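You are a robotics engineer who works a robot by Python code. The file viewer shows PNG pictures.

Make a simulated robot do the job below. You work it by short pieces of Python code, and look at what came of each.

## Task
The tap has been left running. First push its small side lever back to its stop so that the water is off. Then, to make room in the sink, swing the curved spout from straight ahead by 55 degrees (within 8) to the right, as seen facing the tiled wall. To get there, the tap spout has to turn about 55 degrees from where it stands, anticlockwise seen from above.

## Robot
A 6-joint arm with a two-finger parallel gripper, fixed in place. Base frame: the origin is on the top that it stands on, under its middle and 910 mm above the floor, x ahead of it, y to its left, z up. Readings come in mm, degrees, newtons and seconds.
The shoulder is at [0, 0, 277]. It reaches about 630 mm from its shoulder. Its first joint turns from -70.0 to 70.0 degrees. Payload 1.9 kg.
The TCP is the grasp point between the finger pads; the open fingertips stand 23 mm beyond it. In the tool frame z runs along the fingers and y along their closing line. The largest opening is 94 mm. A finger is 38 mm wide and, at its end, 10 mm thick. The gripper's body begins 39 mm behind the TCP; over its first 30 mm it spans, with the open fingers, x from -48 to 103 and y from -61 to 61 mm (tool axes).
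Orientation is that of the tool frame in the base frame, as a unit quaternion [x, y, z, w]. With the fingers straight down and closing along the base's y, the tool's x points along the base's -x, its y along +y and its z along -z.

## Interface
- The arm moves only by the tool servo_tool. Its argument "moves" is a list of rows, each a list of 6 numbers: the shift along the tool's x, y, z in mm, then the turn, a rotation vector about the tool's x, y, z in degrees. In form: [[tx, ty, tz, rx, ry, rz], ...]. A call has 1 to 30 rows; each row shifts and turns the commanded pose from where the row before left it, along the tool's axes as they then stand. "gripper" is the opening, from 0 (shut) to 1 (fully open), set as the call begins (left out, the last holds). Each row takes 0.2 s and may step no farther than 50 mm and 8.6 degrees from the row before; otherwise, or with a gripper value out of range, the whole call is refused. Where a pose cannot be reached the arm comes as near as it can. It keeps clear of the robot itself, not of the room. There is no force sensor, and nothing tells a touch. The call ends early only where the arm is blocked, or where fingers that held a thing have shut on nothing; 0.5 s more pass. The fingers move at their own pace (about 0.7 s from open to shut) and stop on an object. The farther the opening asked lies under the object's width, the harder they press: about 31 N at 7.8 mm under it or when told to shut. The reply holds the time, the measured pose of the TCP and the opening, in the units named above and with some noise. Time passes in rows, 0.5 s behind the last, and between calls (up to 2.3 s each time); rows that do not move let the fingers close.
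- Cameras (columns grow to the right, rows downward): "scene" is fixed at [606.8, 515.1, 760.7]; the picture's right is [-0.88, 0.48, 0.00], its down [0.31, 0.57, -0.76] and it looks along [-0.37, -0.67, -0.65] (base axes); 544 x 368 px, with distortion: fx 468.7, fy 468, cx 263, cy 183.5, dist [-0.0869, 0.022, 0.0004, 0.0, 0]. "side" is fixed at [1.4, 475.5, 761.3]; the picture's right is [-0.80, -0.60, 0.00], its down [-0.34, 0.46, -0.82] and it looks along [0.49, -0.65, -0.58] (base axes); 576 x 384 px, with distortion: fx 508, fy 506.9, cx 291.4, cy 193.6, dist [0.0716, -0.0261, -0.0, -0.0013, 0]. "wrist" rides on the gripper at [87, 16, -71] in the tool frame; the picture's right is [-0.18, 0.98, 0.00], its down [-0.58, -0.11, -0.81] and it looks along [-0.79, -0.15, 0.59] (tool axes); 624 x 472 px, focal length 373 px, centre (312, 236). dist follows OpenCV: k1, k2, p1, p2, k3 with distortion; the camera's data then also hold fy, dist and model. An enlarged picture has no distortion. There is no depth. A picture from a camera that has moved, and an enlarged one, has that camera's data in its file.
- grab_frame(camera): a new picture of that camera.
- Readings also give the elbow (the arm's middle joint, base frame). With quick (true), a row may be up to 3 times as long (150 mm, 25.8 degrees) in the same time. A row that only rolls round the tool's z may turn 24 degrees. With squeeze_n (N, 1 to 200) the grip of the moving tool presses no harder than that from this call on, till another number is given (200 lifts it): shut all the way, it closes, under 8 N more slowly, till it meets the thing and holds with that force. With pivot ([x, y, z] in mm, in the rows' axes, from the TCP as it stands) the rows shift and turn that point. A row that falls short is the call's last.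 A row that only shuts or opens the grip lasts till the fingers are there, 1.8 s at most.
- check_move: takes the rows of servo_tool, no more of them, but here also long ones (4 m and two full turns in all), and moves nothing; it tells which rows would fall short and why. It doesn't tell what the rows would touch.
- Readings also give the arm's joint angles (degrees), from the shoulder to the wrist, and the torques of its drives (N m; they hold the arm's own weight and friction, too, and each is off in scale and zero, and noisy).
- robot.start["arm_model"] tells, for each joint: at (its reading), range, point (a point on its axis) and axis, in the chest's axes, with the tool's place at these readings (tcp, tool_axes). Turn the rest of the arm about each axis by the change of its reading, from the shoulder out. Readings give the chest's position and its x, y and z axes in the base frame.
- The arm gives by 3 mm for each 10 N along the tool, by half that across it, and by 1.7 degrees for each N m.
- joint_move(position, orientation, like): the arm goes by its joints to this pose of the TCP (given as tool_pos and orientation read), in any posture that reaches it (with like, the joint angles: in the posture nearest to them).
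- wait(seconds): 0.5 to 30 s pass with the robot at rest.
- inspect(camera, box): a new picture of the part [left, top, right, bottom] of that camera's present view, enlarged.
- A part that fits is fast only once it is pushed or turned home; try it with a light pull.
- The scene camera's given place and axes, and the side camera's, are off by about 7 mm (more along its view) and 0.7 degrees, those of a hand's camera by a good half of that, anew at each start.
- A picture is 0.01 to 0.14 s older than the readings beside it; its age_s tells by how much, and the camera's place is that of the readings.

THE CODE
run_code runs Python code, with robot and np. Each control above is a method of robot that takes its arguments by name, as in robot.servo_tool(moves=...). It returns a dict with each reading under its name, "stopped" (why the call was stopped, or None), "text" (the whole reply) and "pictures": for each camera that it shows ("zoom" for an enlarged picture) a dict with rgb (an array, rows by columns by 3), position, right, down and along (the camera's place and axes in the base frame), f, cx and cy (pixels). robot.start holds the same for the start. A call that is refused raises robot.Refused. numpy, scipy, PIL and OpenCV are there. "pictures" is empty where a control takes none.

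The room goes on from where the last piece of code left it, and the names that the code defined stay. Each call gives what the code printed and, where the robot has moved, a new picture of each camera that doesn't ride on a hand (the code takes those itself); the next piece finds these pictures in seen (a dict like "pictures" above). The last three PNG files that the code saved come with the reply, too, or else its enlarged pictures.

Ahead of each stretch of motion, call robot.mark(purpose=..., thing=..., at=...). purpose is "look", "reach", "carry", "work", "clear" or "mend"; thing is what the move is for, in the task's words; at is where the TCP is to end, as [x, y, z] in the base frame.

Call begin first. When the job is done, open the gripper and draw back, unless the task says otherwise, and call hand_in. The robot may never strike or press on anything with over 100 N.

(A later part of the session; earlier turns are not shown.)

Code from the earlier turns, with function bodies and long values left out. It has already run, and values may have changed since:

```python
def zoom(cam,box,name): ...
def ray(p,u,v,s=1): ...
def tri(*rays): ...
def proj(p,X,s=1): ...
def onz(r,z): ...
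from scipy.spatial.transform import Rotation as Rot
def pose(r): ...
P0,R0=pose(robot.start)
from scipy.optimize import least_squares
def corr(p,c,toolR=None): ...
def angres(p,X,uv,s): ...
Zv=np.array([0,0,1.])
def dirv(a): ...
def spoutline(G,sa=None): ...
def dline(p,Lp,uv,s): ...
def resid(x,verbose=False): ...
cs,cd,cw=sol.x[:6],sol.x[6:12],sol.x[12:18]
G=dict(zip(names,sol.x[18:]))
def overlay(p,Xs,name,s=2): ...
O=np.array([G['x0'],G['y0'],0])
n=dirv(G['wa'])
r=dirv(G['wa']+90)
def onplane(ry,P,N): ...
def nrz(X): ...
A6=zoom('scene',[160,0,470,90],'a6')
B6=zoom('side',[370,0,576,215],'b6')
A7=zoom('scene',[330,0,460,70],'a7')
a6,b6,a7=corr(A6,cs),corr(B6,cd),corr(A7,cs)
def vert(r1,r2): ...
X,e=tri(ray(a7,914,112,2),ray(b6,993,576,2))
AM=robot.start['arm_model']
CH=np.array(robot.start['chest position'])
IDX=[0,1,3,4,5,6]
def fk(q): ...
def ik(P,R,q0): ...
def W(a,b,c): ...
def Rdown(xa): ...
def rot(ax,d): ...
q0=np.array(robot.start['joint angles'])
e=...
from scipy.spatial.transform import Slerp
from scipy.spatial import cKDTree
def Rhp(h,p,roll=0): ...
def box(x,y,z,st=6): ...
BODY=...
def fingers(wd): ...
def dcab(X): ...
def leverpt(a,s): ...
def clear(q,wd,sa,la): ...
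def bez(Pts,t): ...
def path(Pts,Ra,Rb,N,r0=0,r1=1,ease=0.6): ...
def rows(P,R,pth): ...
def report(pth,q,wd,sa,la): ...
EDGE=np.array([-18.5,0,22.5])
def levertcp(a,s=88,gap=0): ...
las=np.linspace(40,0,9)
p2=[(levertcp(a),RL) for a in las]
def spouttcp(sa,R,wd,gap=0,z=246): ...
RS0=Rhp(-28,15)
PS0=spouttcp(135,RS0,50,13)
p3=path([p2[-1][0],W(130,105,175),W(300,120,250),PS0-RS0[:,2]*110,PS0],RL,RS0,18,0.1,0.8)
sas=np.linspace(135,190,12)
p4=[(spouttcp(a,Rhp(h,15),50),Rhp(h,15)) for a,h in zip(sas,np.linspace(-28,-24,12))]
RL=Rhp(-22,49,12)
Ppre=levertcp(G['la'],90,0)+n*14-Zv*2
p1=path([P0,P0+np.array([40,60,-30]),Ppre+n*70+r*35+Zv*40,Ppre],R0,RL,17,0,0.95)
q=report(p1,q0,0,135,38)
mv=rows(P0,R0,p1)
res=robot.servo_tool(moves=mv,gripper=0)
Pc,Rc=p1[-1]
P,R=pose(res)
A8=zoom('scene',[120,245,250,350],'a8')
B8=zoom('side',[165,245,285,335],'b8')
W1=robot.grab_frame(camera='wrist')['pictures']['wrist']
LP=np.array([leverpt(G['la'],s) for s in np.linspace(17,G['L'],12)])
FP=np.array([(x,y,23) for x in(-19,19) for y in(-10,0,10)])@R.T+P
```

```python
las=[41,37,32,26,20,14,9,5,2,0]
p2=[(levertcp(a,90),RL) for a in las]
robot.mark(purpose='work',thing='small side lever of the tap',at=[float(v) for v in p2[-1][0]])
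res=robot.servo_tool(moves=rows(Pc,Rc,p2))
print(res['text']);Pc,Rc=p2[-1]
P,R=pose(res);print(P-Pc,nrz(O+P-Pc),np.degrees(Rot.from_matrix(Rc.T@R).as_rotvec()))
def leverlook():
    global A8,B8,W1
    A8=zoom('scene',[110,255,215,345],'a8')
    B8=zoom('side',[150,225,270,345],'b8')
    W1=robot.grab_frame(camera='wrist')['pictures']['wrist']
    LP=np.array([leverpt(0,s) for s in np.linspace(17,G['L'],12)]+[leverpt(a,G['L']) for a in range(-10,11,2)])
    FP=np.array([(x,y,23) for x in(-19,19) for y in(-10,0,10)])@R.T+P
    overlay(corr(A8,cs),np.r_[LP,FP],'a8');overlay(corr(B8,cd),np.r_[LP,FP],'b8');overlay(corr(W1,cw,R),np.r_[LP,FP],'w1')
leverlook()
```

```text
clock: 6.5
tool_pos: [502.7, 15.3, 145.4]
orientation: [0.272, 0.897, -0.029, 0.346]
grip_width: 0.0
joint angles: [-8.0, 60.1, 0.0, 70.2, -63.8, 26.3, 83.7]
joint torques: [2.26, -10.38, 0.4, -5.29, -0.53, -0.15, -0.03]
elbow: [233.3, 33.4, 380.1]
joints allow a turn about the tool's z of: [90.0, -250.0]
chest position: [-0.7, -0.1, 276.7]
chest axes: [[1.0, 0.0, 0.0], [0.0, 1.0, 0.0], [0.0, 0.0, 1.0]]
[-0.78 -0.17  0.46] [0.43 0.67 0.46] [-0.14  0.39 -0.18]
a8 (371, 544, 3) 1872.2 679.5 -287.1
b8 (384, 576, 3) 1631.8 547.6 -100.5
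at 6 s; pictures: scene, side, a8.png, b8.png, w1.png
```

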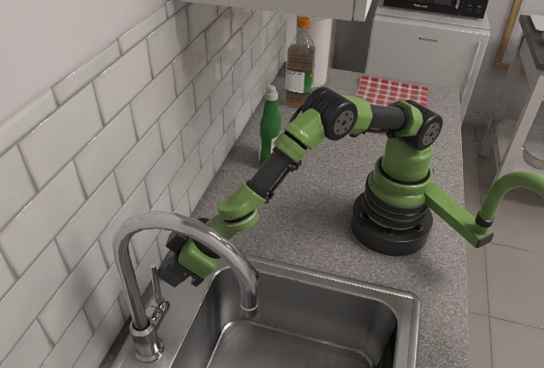

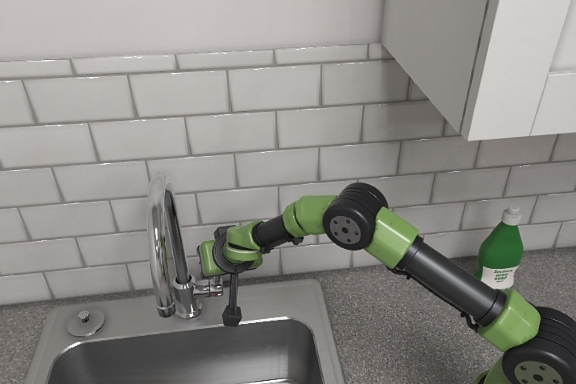

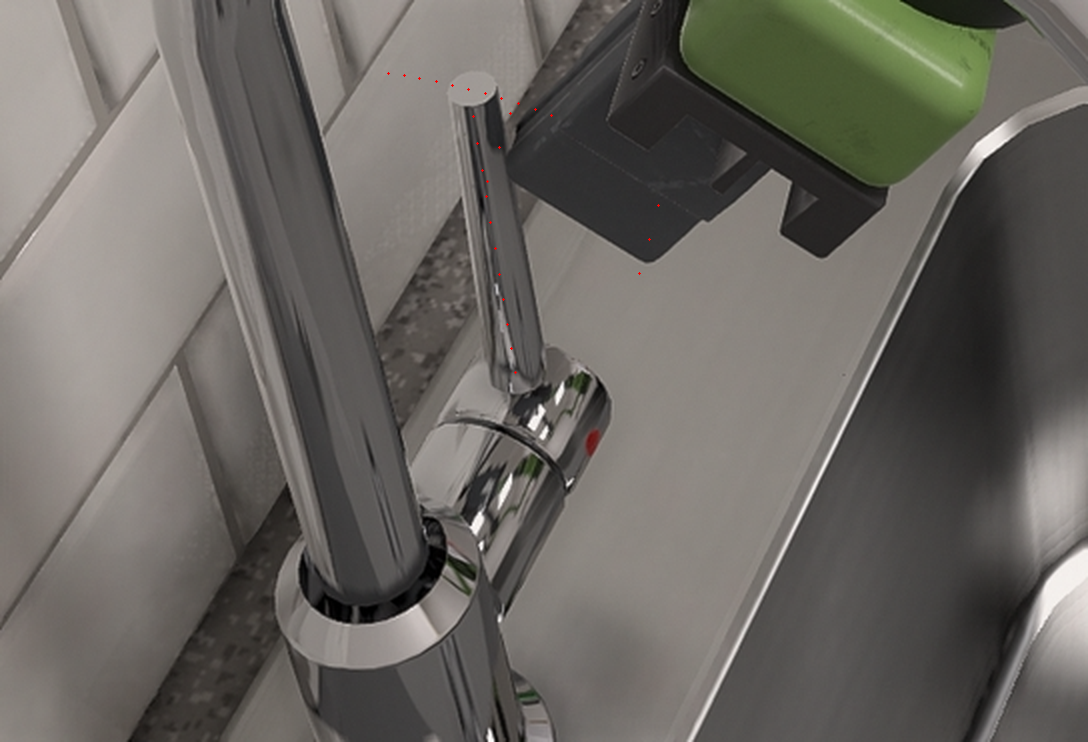

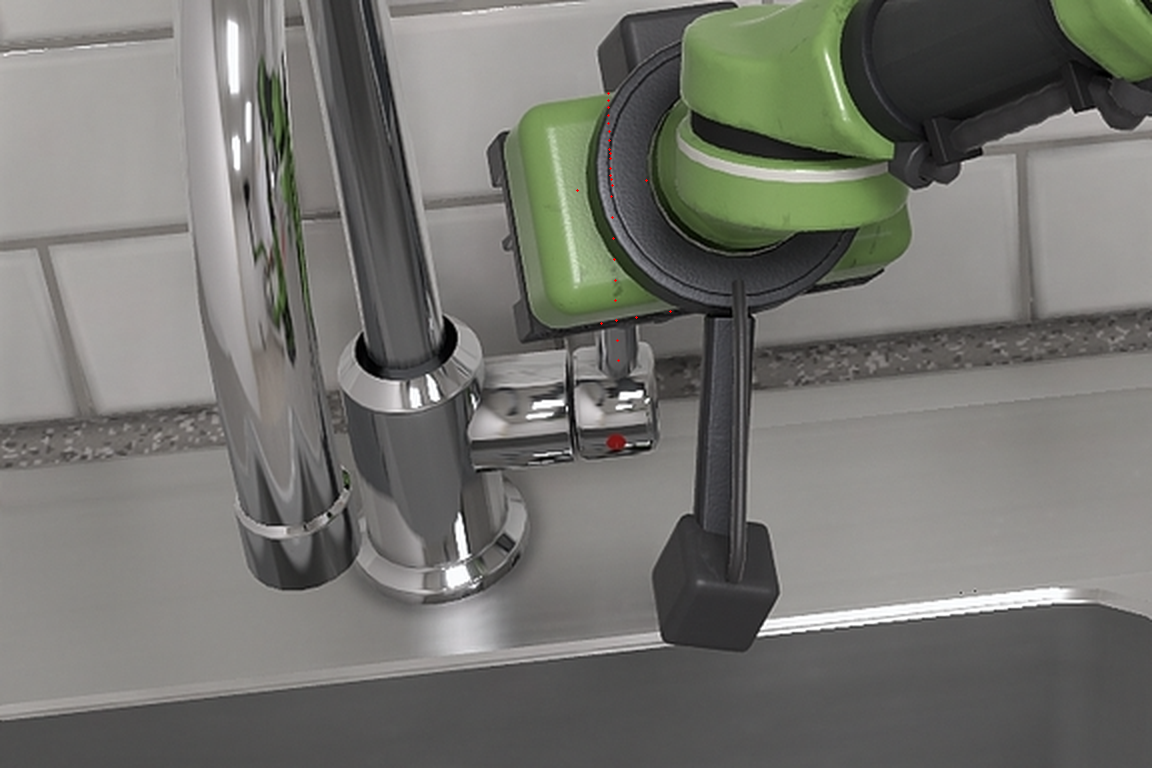

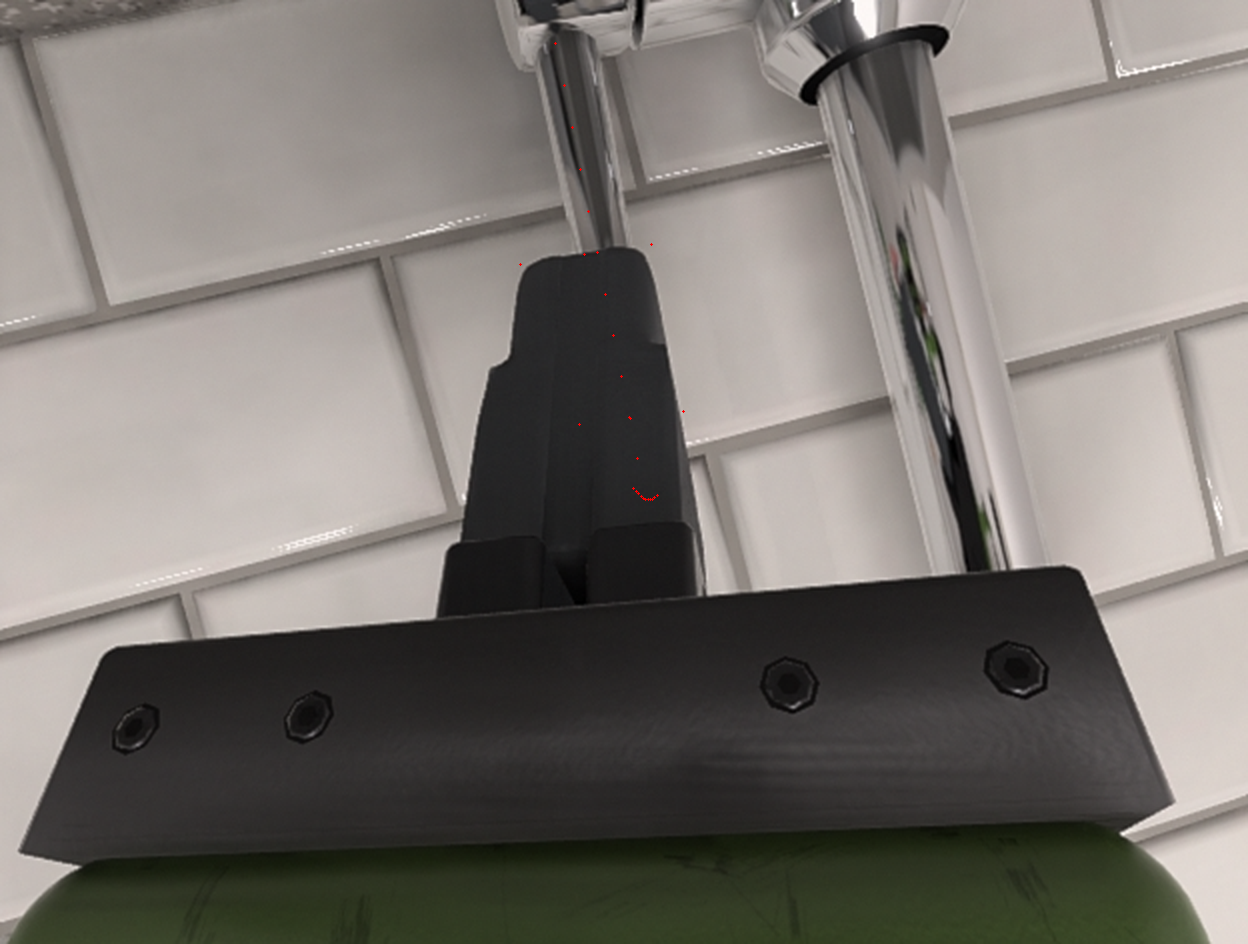

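```python
p=[(Pc-n*1.5,RL),(Pc-n*3,RL)]
robot.mark(purpose='work',thing='small side lever of the tap',at=[float(v) for v in p[-1][0]])
res=robot.servo_tool(moves=rows(Pc,Rc,p))
print(res['text']);Pc,Rc=p[-1]
P,R=pose(res);print(P-Pc,nrz(O+P-Pc),np.degrees(Rot.from_matrix(Rc.T@R).as_rotvec()))
A8=zoom('scene',[110,255,215,345],'a8')
overlay(corr(A8,cs),np.array([leverpt(a,G['L']) for a in range(-10,11,2)]),'a8')
```

```text
clock: 7.2
tool_pos: [502.7, 15.3, 145.5]
orientation: [0.272, 0.898, -0.031, 0.345]
grip_width: 0.0
joint angles: [-7.9, 60.2, 0.0, 69.9, -62.7, 26.5, 82.3]
joint torques: [4.81, -11.35, 0.46, -7.89, -1.14, -0.51, -0.05]
elbow: [233.3, 33.4, 380.1]
joints allow a turn about the tool's z of: [90.0, -250.0]
chest position: [-0.7, -0.1, 276.7]
chest axes: [[1.0, 0.0, 0.0], [0.0, 1.0, 0.0], [0.0, 0.0, 1.0]]
[-2.9   1.96  0.56] [3.43 0.67 0.56] [ 0.09  0.47 -0.29]
a8 (371, 544, 3) 1872.2 679.5 -287.1
at 7 s; pictures: scene, side, a8.png
```

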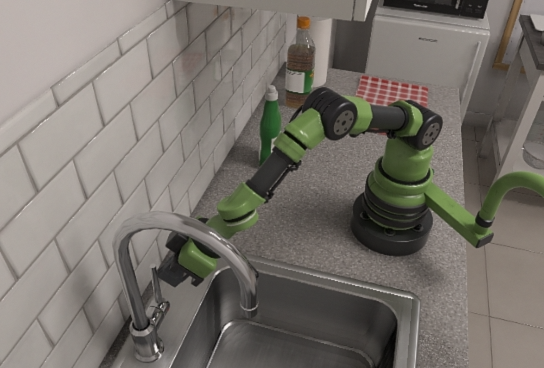

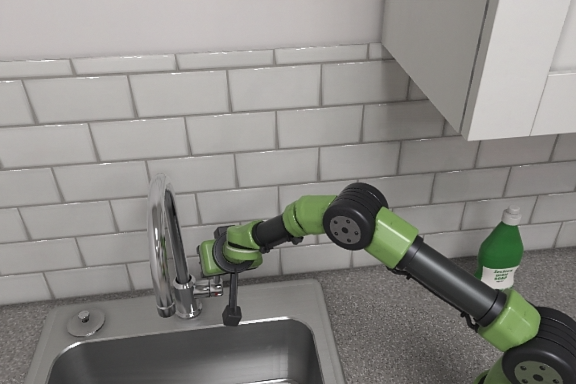

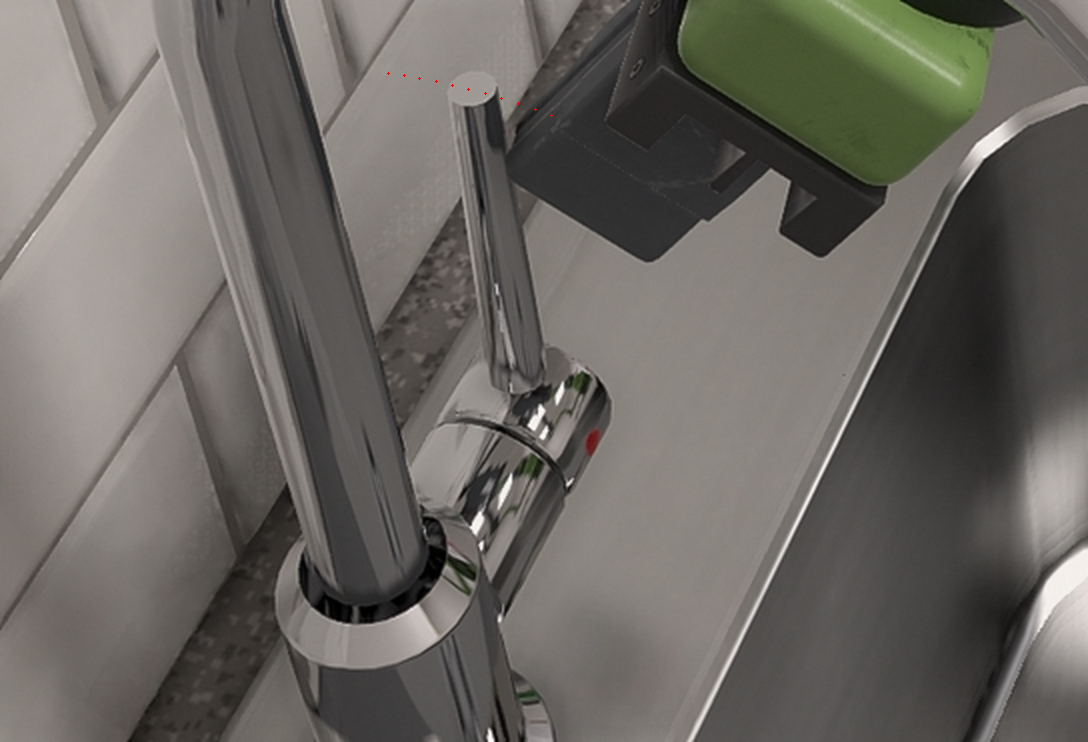

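```python
qn=np.array(res['joint angles'])
WD=50
RS0=Rhp(-30,20);PS0=spouttcp(G['sa'],RS0,WD,9,z=256)
p3=path([Pc,W(130,100,165),W(310,130,255),PS0-RS0[:,2]*120+RS0[:,1]*10,PS0],RL,RS0,18,0.1,0.85)
q=report(p3,qn,WD,G['sa'],0)
N=15;us=np.arange(1,N+1)/N;us=0.3*us+0.7*(3*us**2-2*us**3)
a0=G['sa']-np.degrees(9/190);sas=a0+(G['sa']+55-a0)*us
p4=[(spouttcp(a,Rhp(h,20),WD,z=256),Rhp(h,20)) for a,h in zip(sas,-30+2*us)]
q=report(p4,q,WD,sas,0)
Pe,Re=p4[-1]
p5=path([Pe,Pe-Re[:,2]*45+Re[:,1]*3,Pe-Re[:,2]*95+Re[:,1]*15],Re,Rhp(-22,35),8,0,1)
q=report(p5,q,94,sas[-1],0)
print(robot.check_move(moves=rows(Pc,Rc,p3[1::2]+p4[::2]+p5))['text'])
```

```text
0 [ 40.  75. 147.] [ -9.  59.  73. -67.  26.  88.] 0.0 {'cab': 91, 'body': 45, 'fing': 26, 'lever': 22, 'zmin': 112, 'water': 69}
1 [ 53.  78. 151.] [-10.  56.  78. -73.  26.  95.] 0.0 {'cab': 83, 'body': 49, 'fing': 37, 'lever': 30, 'zmin': 116, 'water': 62}
2 [ 69.  82. 155.] [-12.  53.  84. -80.  26. 104.] 0.0 {'cab': 74, 'body': 44, 'fing': 51, 'lever': 43, 'zmin': 121, 'water': 57}
3 [ 88.  86. 162.] [-14.  50.  90. -91.  29. 116.] 0.0 {'cab': 67, 'body': 40, 'fing': 69, 'lever': 59, 'zmin': 125, 'water': 53}
4 [109.  89. 169.] [ -18.   47.   96. -100.   33.  124.] 0.0 {'cab': 62, 'body': 37, 'fing': 63, 'lever': 79, 'zmin': 128, 'water': 48}
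5 [132.  92. 179.] [ -22.   44.  101. -105.   39.  129.] 0.0 {'cab': 61, 'body': 33, 'fing': 56, 'lever': 102, 'zmin': 132, 'water': 46}
6 [155.  94. 189.] [ -27.   42.  105. -107.   44.  131.] 0.0 {'cab': 65, 'body': 31, 'fing': 51, 'lever': 127, 'zmin': 138, 'water': 49}
7 [179.  95. 201.] [ -32.   40.  108. -107.   51.  131.] 0.0 {'cab': 72, 'body': 33, 'fing': 45, 'lever': 152, 'zmin': 144, 'water': 57}
8 [203.  93. 214.] [ -37.   38.  109. -105.   57.  129.] 0.0 {'cab': 82, 'body': 47, 'fing': 41, 'lever': 178, 'zmin': 152, 'water': 53}
9 [226.  89. 228.] [ -42.   37.  108. -103.   63.  125.] 0.0 {'cab': 92, 'body': 66, 'fing': 39, 'lever': 204, 'zmin': 161, 'water': 58}
10 [246.  80. 243.] [ -47.   37.  105. -102.   70.  120.] 0.0 {'cab': 102, 'body': 85, 'fing': 42, 'lever': 227, 'zmin': 171, 'water': 108}
11 [261.  65. 258.] [ -50.   39.   99. -101.   76.  113.] 0.0 {'cab': 112, 'body': 100, 'fing': 46, 'lever': 245, 'zmin': 182, 'water': 164}
12 [261.  44. 269.] [ -50.   42.   90. -102.   80.  106.] 0.0 {'cab': 121, 'body': 99, 'fing': 41, 'lever': 249, 'zmin': 189, 'water': 159}
13 [247.  27. 271.] [ -48.   46.   84. -104.   81.  103.] 0.0 {'cab': 126, 'body': 84, 'fing': 27, 'lever': 236, 'zmin': 188, 'water': 139}
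14 [230.  16. 269.] [ -46.   48.   79. -104.   79.  101.] 0.0 {'cab': 128, 'body': 66, 'fing': 14, 'lever': 220, 'zmin': 184, 'water': 119}
15 [215.   9. 265.] [ -43.   50.   76. -104.   77.  100.] 0.0 {'cab': 128, 'body': 48, 'fing': 9, 'lever': 205, 'zmin': 180, 'water': 100}
16 [202.   5. 260.] [ -41.   52.   75. -105.   75.  100.] 0.0 {'cab': 129, 'body': 34, 'fing': 9, 'lever': 192, 'zmin': 176, 'water': 84}
17 [192.   3. 257.] [ -40.   53.   73. -105.   74.  101.] 0.0 {'cab': 129, 'body': 24, 'fing': 9, 'lever': 182, 'zmin': 173, 'water': 74}
0 [189.   9. 257.] [ -40.   52.   76. -106.   73.  102.] 0.0 {'cab': 124, 'body': 24, 'fing': 0, 'lever': 179, 'zmin': 173, 'water': 74}
1 [189.  17. 257.] [ -39.   50.   80. -107.   73.  105.] 0.0 {'cab': 118, 'body': 24, 'fing': 0, 'lever': 178, 'zmin': 173, 'water': 74}
2 [189.  28. 257.] [ -39.   47.   85. -108.   72.  108.] 0.0 {'cab': 111, 'body': 24, 'fing': 0, 'lever': 177, 'zmin': 173, 'water': 74}
3 [187.  42. 257.] [ -39.   45.   90. -110.   72.  112.] 0.0 {'cab': 102, 'body': 24, 'fing': 0, 'lever': 175, 'zmin': 173, 'water': 74}
4 [184.  57. 257.] [ -38.   43.   96. -113.   71.  116.] 0.0 {'cab': 93, 'body': 24, 'fing': 0, 'lever': 174, 'zmin': 173, 'water': 74}
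5 [180.  72. 257.] [ -37.   40.  102. -115.   70.  120.] 0.0 {'cab': 85, 'body': 24, 'fing': 0, 'lever': 172, 'zmin': 173, 'water': 74}
6 [174.  88. 257.] [ -35.   38.  107. -118.   69.  124.] 0.0 {'cab': 76, 'body': 24, 'fing': 0, 'lever': 171, 'zmin': 173, 'water': 74}
7 [166. 104. 257.] [ -33.   36.  112. -121.   69.  127.] 0.0 {'cab': 67, 'body': 24, 'fing': 0, 'lever': 169, 'zmin': 173, 'water': 74}
8 [158. 118. 257.] [ -31.   34.  116. -125.   68.  131.] 0.0 {'cab': 60, 'body': 24, 'fing': 0, 'lever': 165, 'zmin': 173, 'water': 74}
9 [148. 131. 257.] [ -28.   32.  119. -129.   67.  134.] 0.0 {'cab': 53, 'body': 24, 'fing': 0, 'lever': 159, 'zmin': 173, 'water': 74}
10 [138. 143. 257.] [ -25.   31.  122. -132.   66.  136.] 0.0 {'cab': 47, 'body': 23, 'fing': -1, 'lever': 154, 'zmin': 173, 'water': 74}
11 [129. 152. 257.] [ -23.   31.  124. -135.   65.  138.] 0.0 {'cab': 41, 'body': 23, 'fing': -1, 'lever': 149, 'zmin': 173, 'water': 74}
12 [120. 160. 257.] [ -20.   30.  125. -138.   64.  140.] 0.0 {'cab': 36, 'body': 23, 'fing': -1, 'lever': 145, 'zmin': 173, 'water': 74}
13 [114. 165. 257.] [ -18.   30.  125. -140.   64.  141.] 0.0 {'cab': 32, 'body': 23, 'fing': -1, 'lever': 142, 'zmin': 173, 'water': 74}
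14 [109. 168. 257.] [ -17.   30.  126. -142.   63.  142.] 0.0 {'cab': 29, 'body': 23, 'fing': -1, 'lever': 140, 'zmin': 173, 'water': 74}
0 [116. 170. 260.] [ -18.   28.  127. -140.   62.  141.] 0.0 {'cab': 31, 'body': 29, 'fing': 20, 'lever': 145, 'zmin': 177, 'water': 82}
1 [126. 172. 263.] [ -19.   25.  128. -137.   59.  140.] 0.0 {'cab': 34, 'body': 40, 'fing': 22, 'lever': 157, 'zmin': 184, 'water': 97}
2 [139. 174. 268.] [ -21.   22.  130. -132.   56.  137.] 0.0 {'cab': 38, 'body': 53, 'fing': 25, 'lever': 172, 'zmin': 192, 'water': 118}
3 [154. 176. 273.] [ -23.   19.  131. -127.   53.  134.] 0.0 {'cab': 42, 'body': 66, 'fing': 33, 'lever': 188, 'zmin': 201, 'water': 137}
4 [168. 178. 279.] [ -25.   16.  131. -120.   51.  129.] 0.0 {'cab': 47, 'body': 80, 'fing': 45, 'lever': 204, 'zmin': 210, 'water': 161}
5 [181. 179. 283.] [ -28.   13.  132. -114.   49.  125.] 0.0 {'cab': 51, 'body': 92, 'fing': 54, 'lever': 219, 'zmin': 219, 'water': 999}
6 [192. 180. 287.] [ -29.   11.  132. -108.   48.  120.] 0.0 {'cab': 55, 'body': 102, 'fing': 59, 'lever': 230, 'zmin': 226, 'water': 999}
7 [199. 180. 290.] [ -31.    9.  131. -104.   47.  117.] 0.0 {'cab': 57, 'body': 108, 'fing': 63, 'lever': 237, 'zmin': 230, 'water': 999}
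every row is in reach
at 7 s; pictures: scene, side
```

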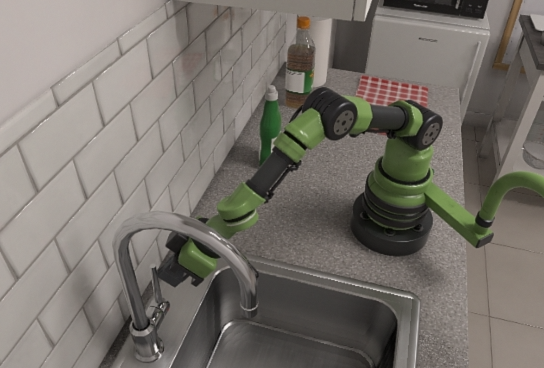

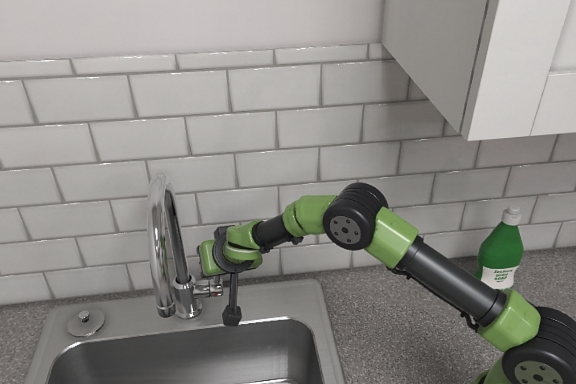

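```python
WD=52
PS0=spouttcp(G['sa'],RS0,WD,11,z=256)
p3=path([Pc,W(130,100,165),W(310,125,250),PS0-RS0[:,2]*120+RS0[:,1]*14,PS0],RL,RS0,18,0.1,0.85)
robot.mark(purpose='reach',thing='curved spout of the tap',at=[float(v) for v in PS0])
res=robot.servo_tool(moves=rows(Pc,Rc,p3),gripper=WD/94)
print(res['text']);Pc,Rc=p3[-1]
P,R=pose(res);print(P-Pc,np.degrees(Rot.from_matrix(Rc.T@R).as_rotvec()))
A9=zoom('scene',[100,200,330,365],'a9')
B9=zoom('side',[80,165,280,365],'b9')
W2=robot.grab_frame(camera='wrist')['pictures']['wrist']
X=np.r_[spoutline(G),[leverpt(0,G['L'])]]
overlay(corr(A9,cs),X,'a9');overlay(corr(B9,cd),X,'b9');overlay(corr(W2,cw,R),X[150:-1],'w2')
```

```text
clock: 11.2
tool_pos: [439.8, 175.8, 258.0]
orientation: [0.213, 0.792, -0.149, 0.553]
grip_width: 51.7
joint angles: [-39.9, 52.6, 0.0, 73.3, -104.7, 73.5, 100.5]
joint torques: [0.39, -8.07, 0.41, -3.06, -0.72, 0.02, 0.02]
elbow: [166.8, 142.6, 414.3]
joints allow a turn about the tool's z of: [70.0, -270.0]
chest position: [-0.7, -0.1, 276.7]
chest axes: [[1.0, 0.0, 0.0], [0.0, 1.0, 0.0], [0.0, 0.0, 1.0]]
[-0.51 -1.96  0.97] [0.12 0.15 0.02]
a9 (371, 544, 3) 1027.2 380.2 -36.4
b9 (384, 576, 3) 979.8 499.9 55.3
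at 11 s; pictures: scene, side, a9.png, b9.png, w2.png
```

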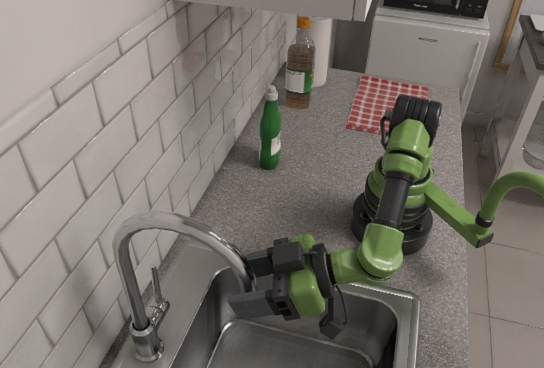

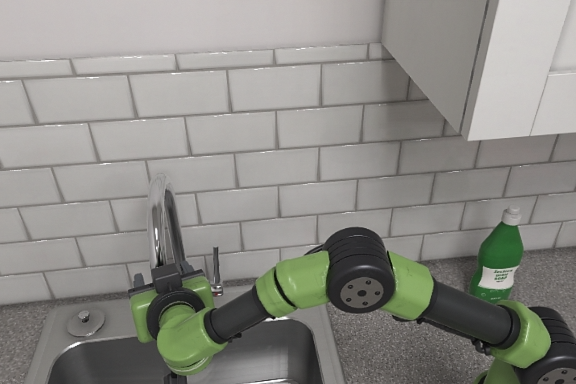

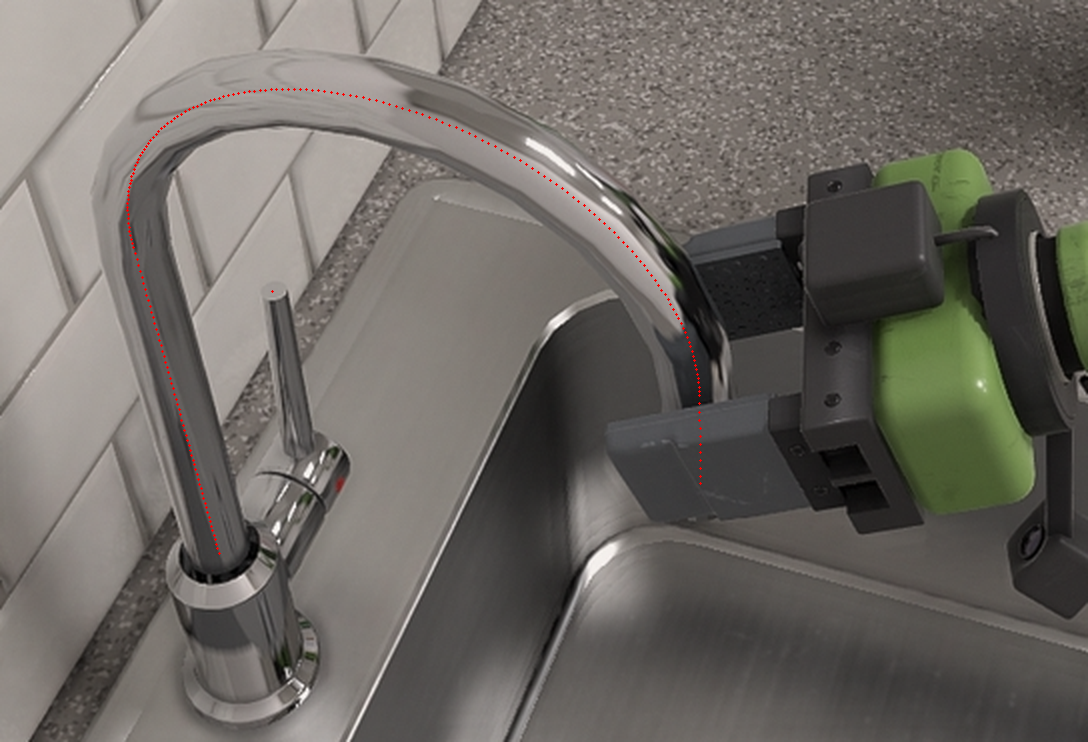

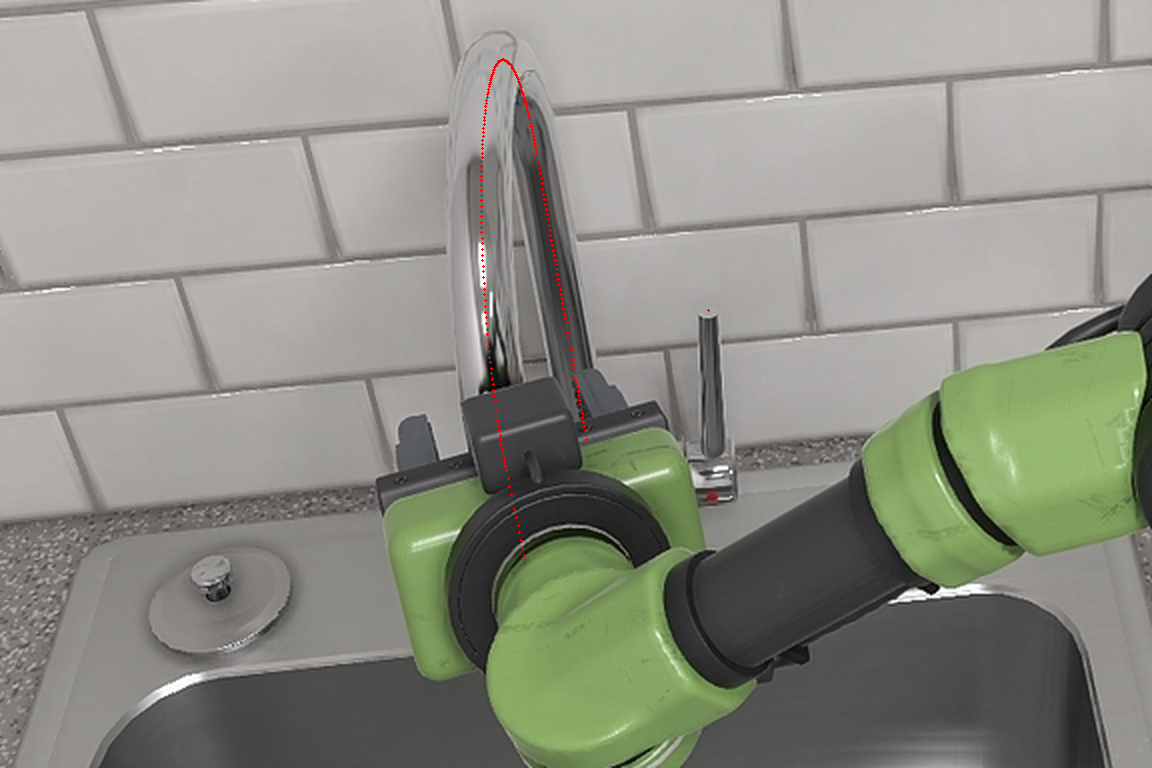

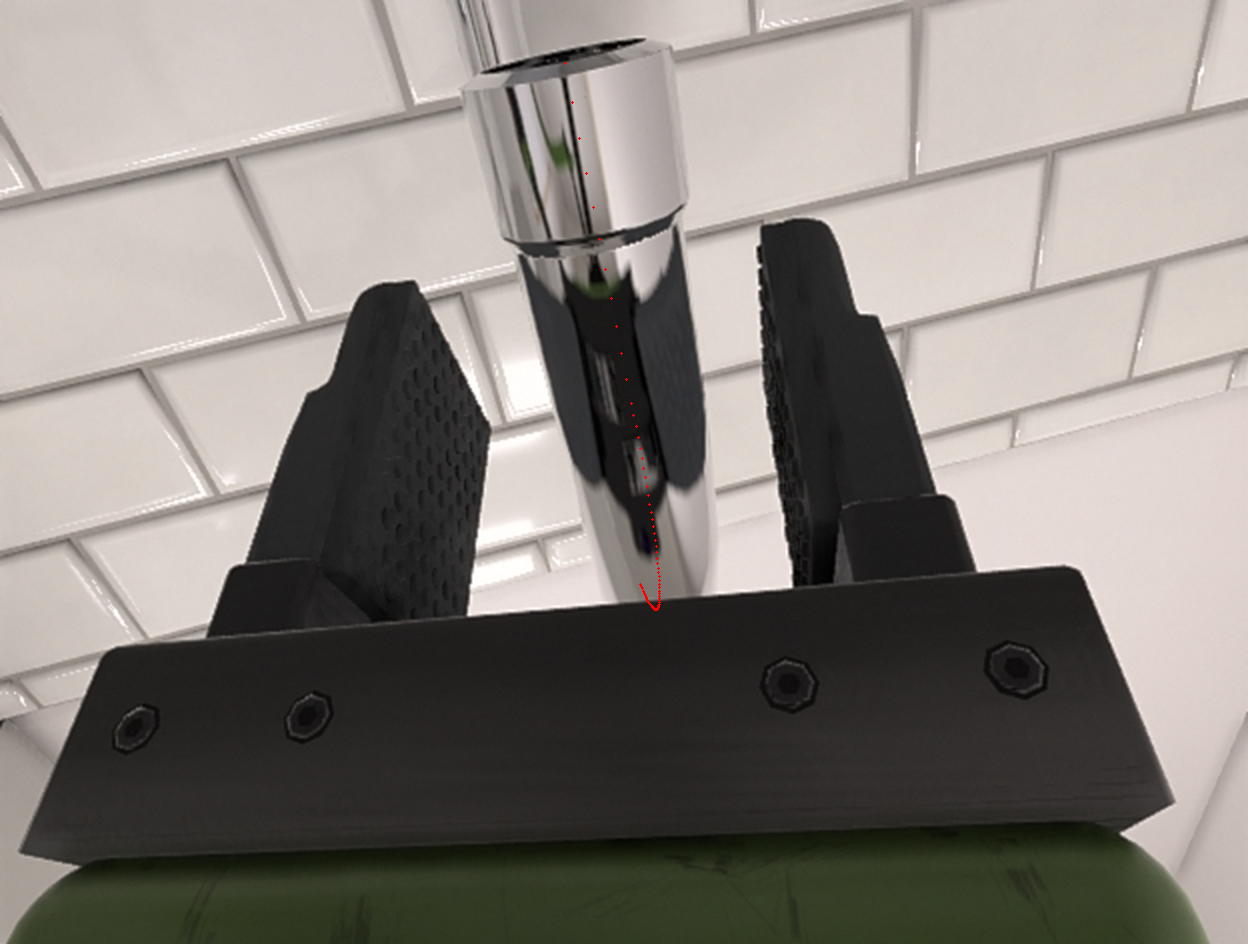

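```python
N=16;us=np.arange(1,N+1)/N;us=0.2*us+0.8*(3*us**2-2*us**3)
a0=G['sa']-np.degrees(11/190);sas=a0+(G['sa']+55-a0)*us
p4=[(spouttcp(a,Rhp(h,20),WD,z=256),Rhp(h,20)) for a,h in zip(sas,-30+2*us)]
robot.mark(purpose='work',thing='curved spout of the tap',at=[float(v) for v in p4[-1][0]])
res=robot.servo_tool(moves=rows(Pc,Rc,p4))
print(res['text']);Pc,Rc=p4[-1]
P,R=pose(res);print(P-Pc,np.degrees(Rot.from_matrix(Rc.T@R).as_rotvec()))
A9=zoom('scene',[90,140,370,365],'a9')
B9=zoom('side',[130,150,380,340],'b9')
W2=robot.grab_frame(camera='wrist')['pictures']['wrist']
X=np.r_[spoutline(G,G['sa']+55),[leverpt(0,G['L'])]]
overlay(corr(A9,cs),X,'a9');overlay(corr(B9,cd),X,'b9');overlay(corr(W2,cw,R),X[150:-1],'w2')
```

```text
clock: 14.8
tool_pos: [381.5, 1.2, 257.8]
orientation: [0.201, 0.794, -0.14, 0.557]
grip_width: 52.1
joint angles: [-17.1, 29.8, 0.0, 125.8, -141.9, 63.6, 141.8]
joint torques: [0.47, -5.27, 0.44, -2.81, -0.18, 0.6, -0.01]
elbow: [145.1, 41.0, 488.2]
joints allow a turn about the tool's z of: [30.0, -310.0]
chest position: [-0.7, -0.1, 276.7]
chest axes: [[1.0, 0.0, 0.0], [0.0, 1.0, 0.0], [0.0, 0.0, 1.0]]
[0.43 0.41 0.77] [ 0.3  -0.08  0.2 ]
a9 (371, 544, 3) 755.5 327.1 71.1
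b9 (384, 576, 3) 1029.4 360.4 88.4
at 15 s; pictures: scene, side, a9.png, b9.png, w2.png
```

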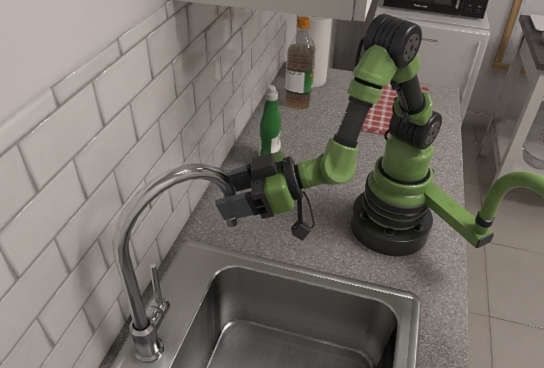

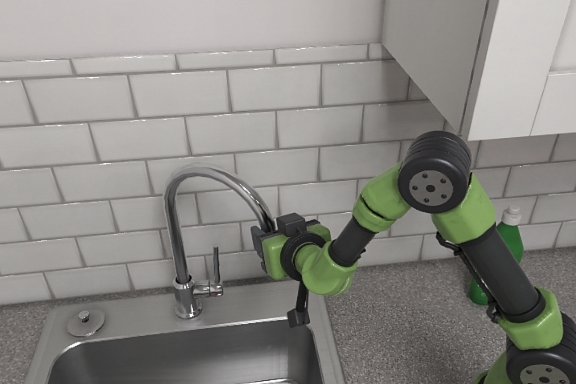

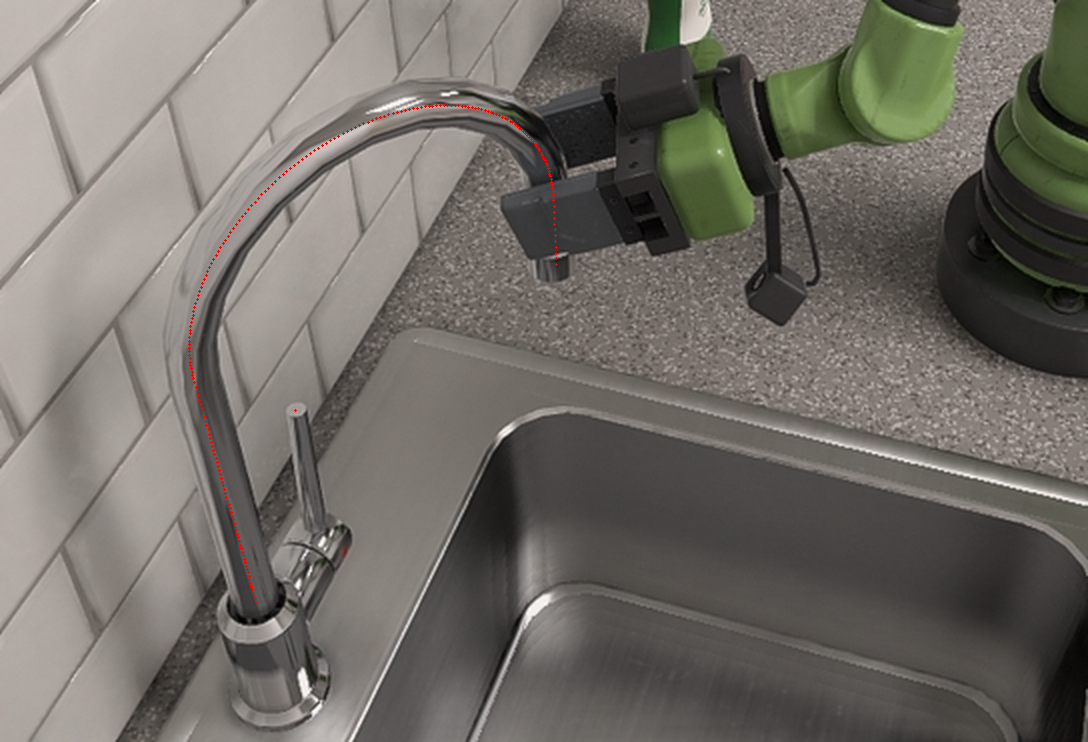

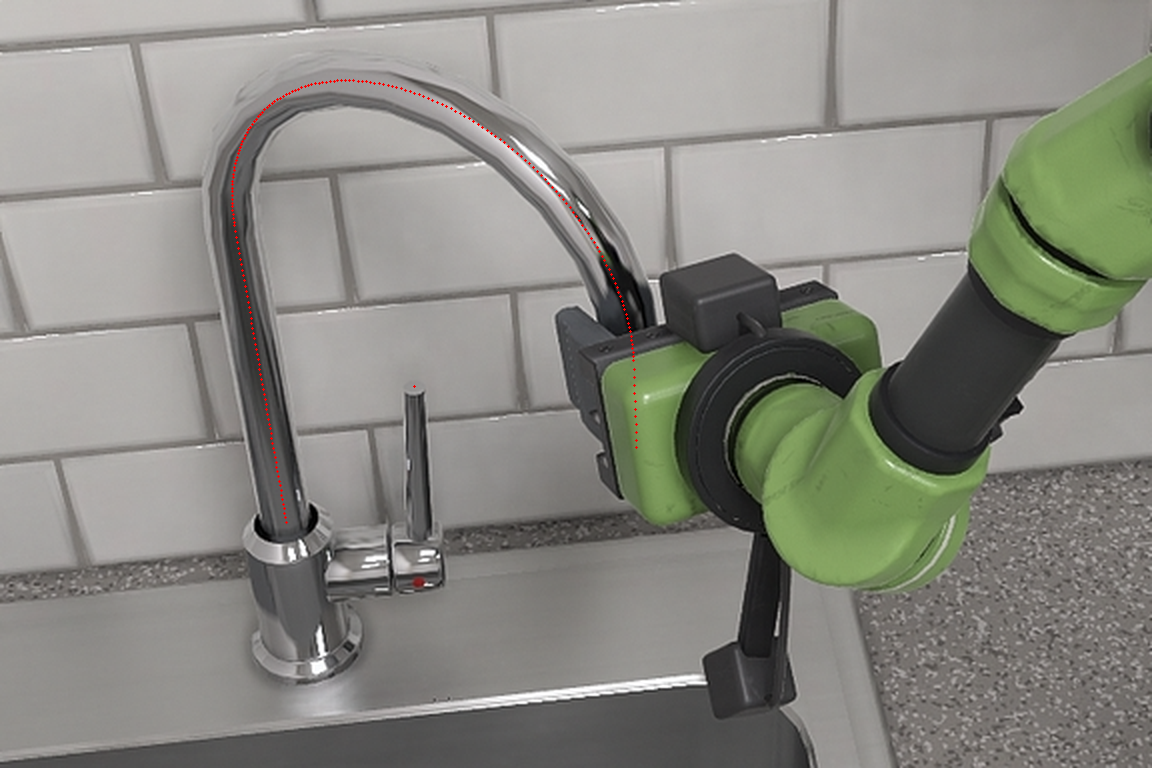

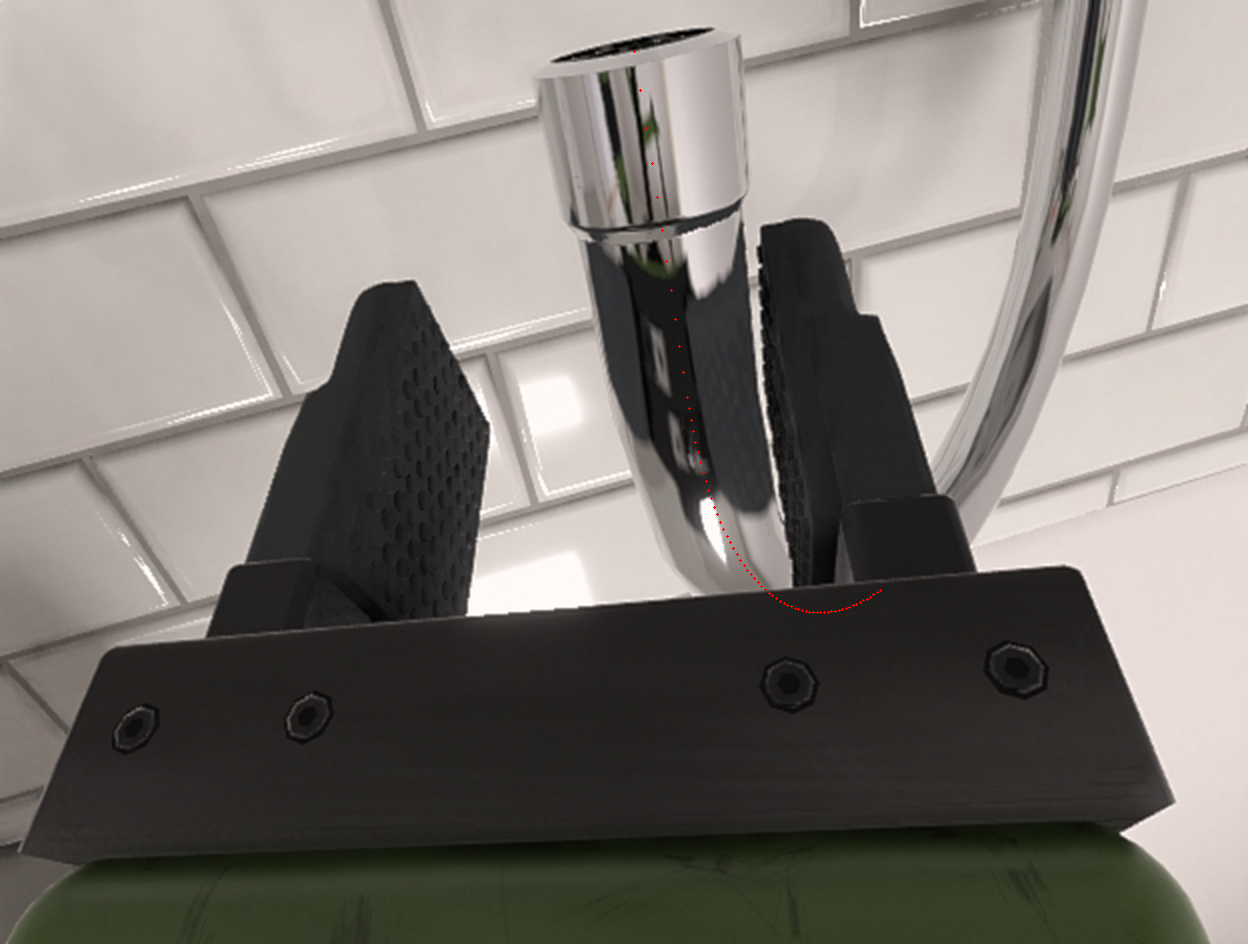

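```python
Pe,Re=Pc,Rc
p5=path([Pe,Pe-Re[:,2]*45+Re[:,1]*8,Pe-Re[:,2]*105+Re[:,1]*15],Re,Rhp(-24,35),8,0,1)
q=report(p5,np.array(res['joint angles']),94,G['sa']+55,0)
mv=rows(Pc,Rc,p5);ck=robot.check_move(moves=mv)['text'];print(ck)
if 'every row' in ck:
    robot.mark(purpose='clear',thing='curved spout of the tap',at=[float(v) for v in p5[-1][0]])
    res=robot.servo_tool(moves=mv,gripper=1)
    print(res['text']);Pc,Rc=p5[-1]
A9=zoom('scene',[100,150,280,365],'a9')
B9=zoom('side',[150,155,330,335],'b9')
X=np.r_[spoutline(G,G['sa']+55),[leverpt(0,G['L'])],[O+dirv(G['sa']+a)*2*G['SR']+Zv*G['zring'] for a in (47,51,55,59,63)]]
overlay(corr(A9,cs),X,'a9');overlay(corr(B9,cd),X,'b9')
```

```text
0 [116. 170. 260.] [ -18.   28.  127. -140.   62.  141.] 0.0 {'cab': 31, 'body': 30, 'fing': 20, 'lever': 145, 'zmin': 177, 'water': 85}
1 [128. 172. 264.] [ -20.   25.  128. -136.   60.  139.] 0.0 {'cab': 35, 'body': 41, 'fing': 22, 'lever': 158, 'zmin': 184, 'water': 101}
2 [142. 174. 269.] [ -22.   22.  129. -130.   57.  136.] 0.0 {'cab': 40, 'body': 55, 'fing': 26, 'lever': 174, 'zmin': 193, 'water': 120}
3 [158. 176. 275.] [ -25.   19.  130. -124.   55.  132.] 0.0 {'cab': 46, 'body': 71, 'fing': 36, 'lever': 192, 'zmin': 203, 'water': 142}
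4 [174. 178. 281.] [ -27.   15.  131. -117.   53.  127.] 0.0 {'cab': 51, 'body': 86, 'fing': 49, 'lever': 210, 'zmin': 212, 'water': 166}
5 [188. 181. 286.] [ -30.   12.  131. -110.   51.  122.] 0.0 {'cab': 56, 'body': 100, 'fing': 60, 'lever': 225, 'zmin': 222, 'water': 999}
6 [200. 183. 290.] [ -32.   10.  131. -104.   51.  118.] 0.0 {'cab': 60, 'body': 111, 'fing': 68, 'lever': 237, 'zmin': 229, 'water': 999}
7 [207. 184. 293.] [ -33.    9.  131. -101.   51.  115.] 0.0 {'cab': 62, 'body': 118, 'fing': 74, 'lever': 245, 'zmin': 234, 'water': 999}
every row is in reach
clock: 16.9
tool_pos: [301.8, 59.1, 292.6]
orientation: [0.184, 0.868, -0.097, 0.451]
grip_width: 94.2
joint angles: [-33.2, 8.6, 0.0, 131.4, -100.9, 50.8, 114.8]
joint torques: [0.4, -4.4, 0.47, -3.18, -0.32, 0.21, -0.03]
elbow: [51.5, 35.7, 528.8]
joints allow a turn about the tool's z of: [50.0, -280.0]
chest position: [-0.7, -0.1, 276.7]
chest axes: [[1.0, 0.0, 0.0], [0.0, 1.0, 0.0], [0.0, 0.0, 1.0]]
a9 (371, 544, 3) 791.3 398.1 57.2
b9 (384, 576, 3) 1086.4 396.8 82.5
at 17 s; pictures: scene, side, a9.png, b9.png
```

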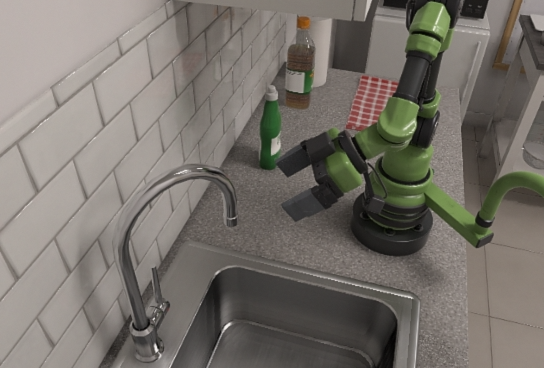

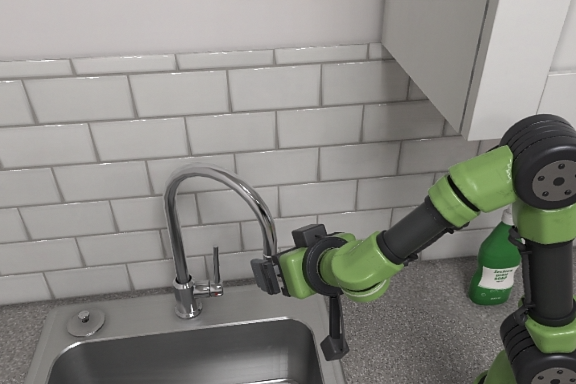

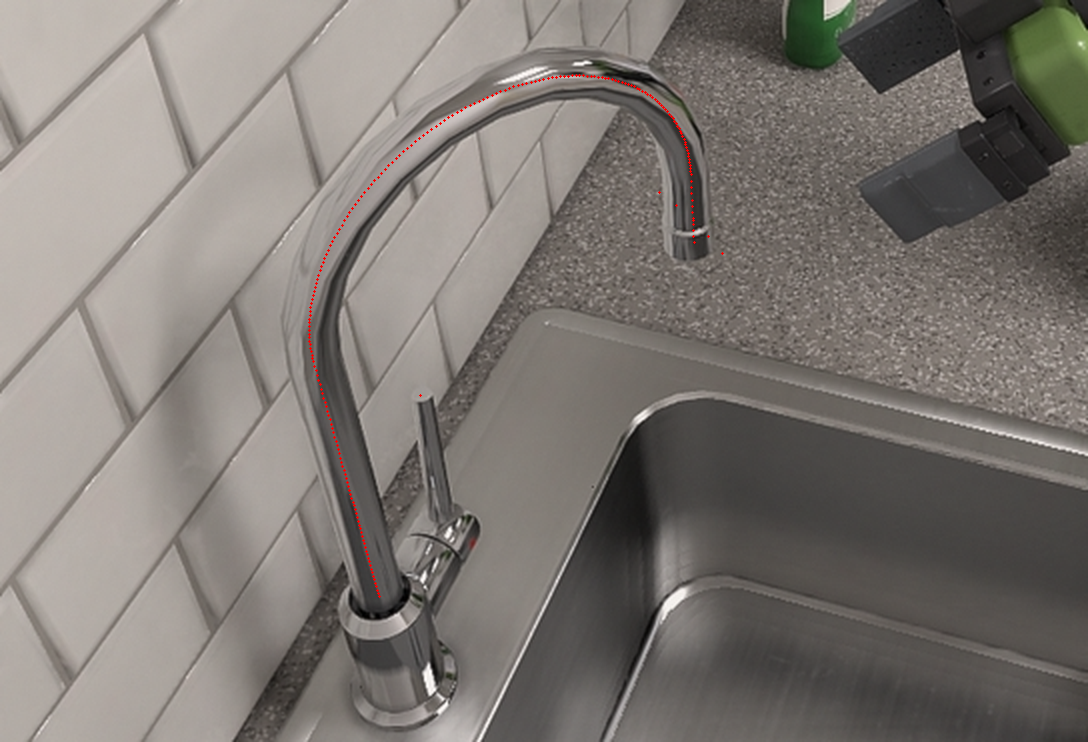

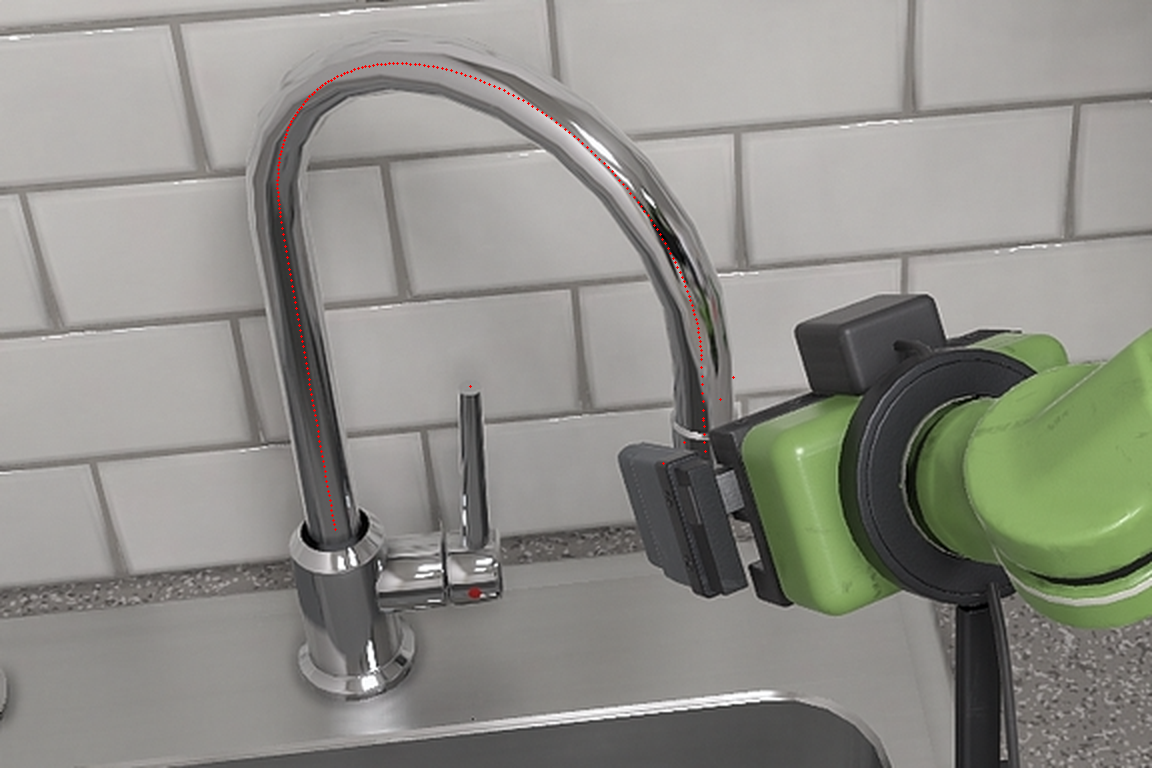

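Request:
hand_in()

```text
Handed in.
```

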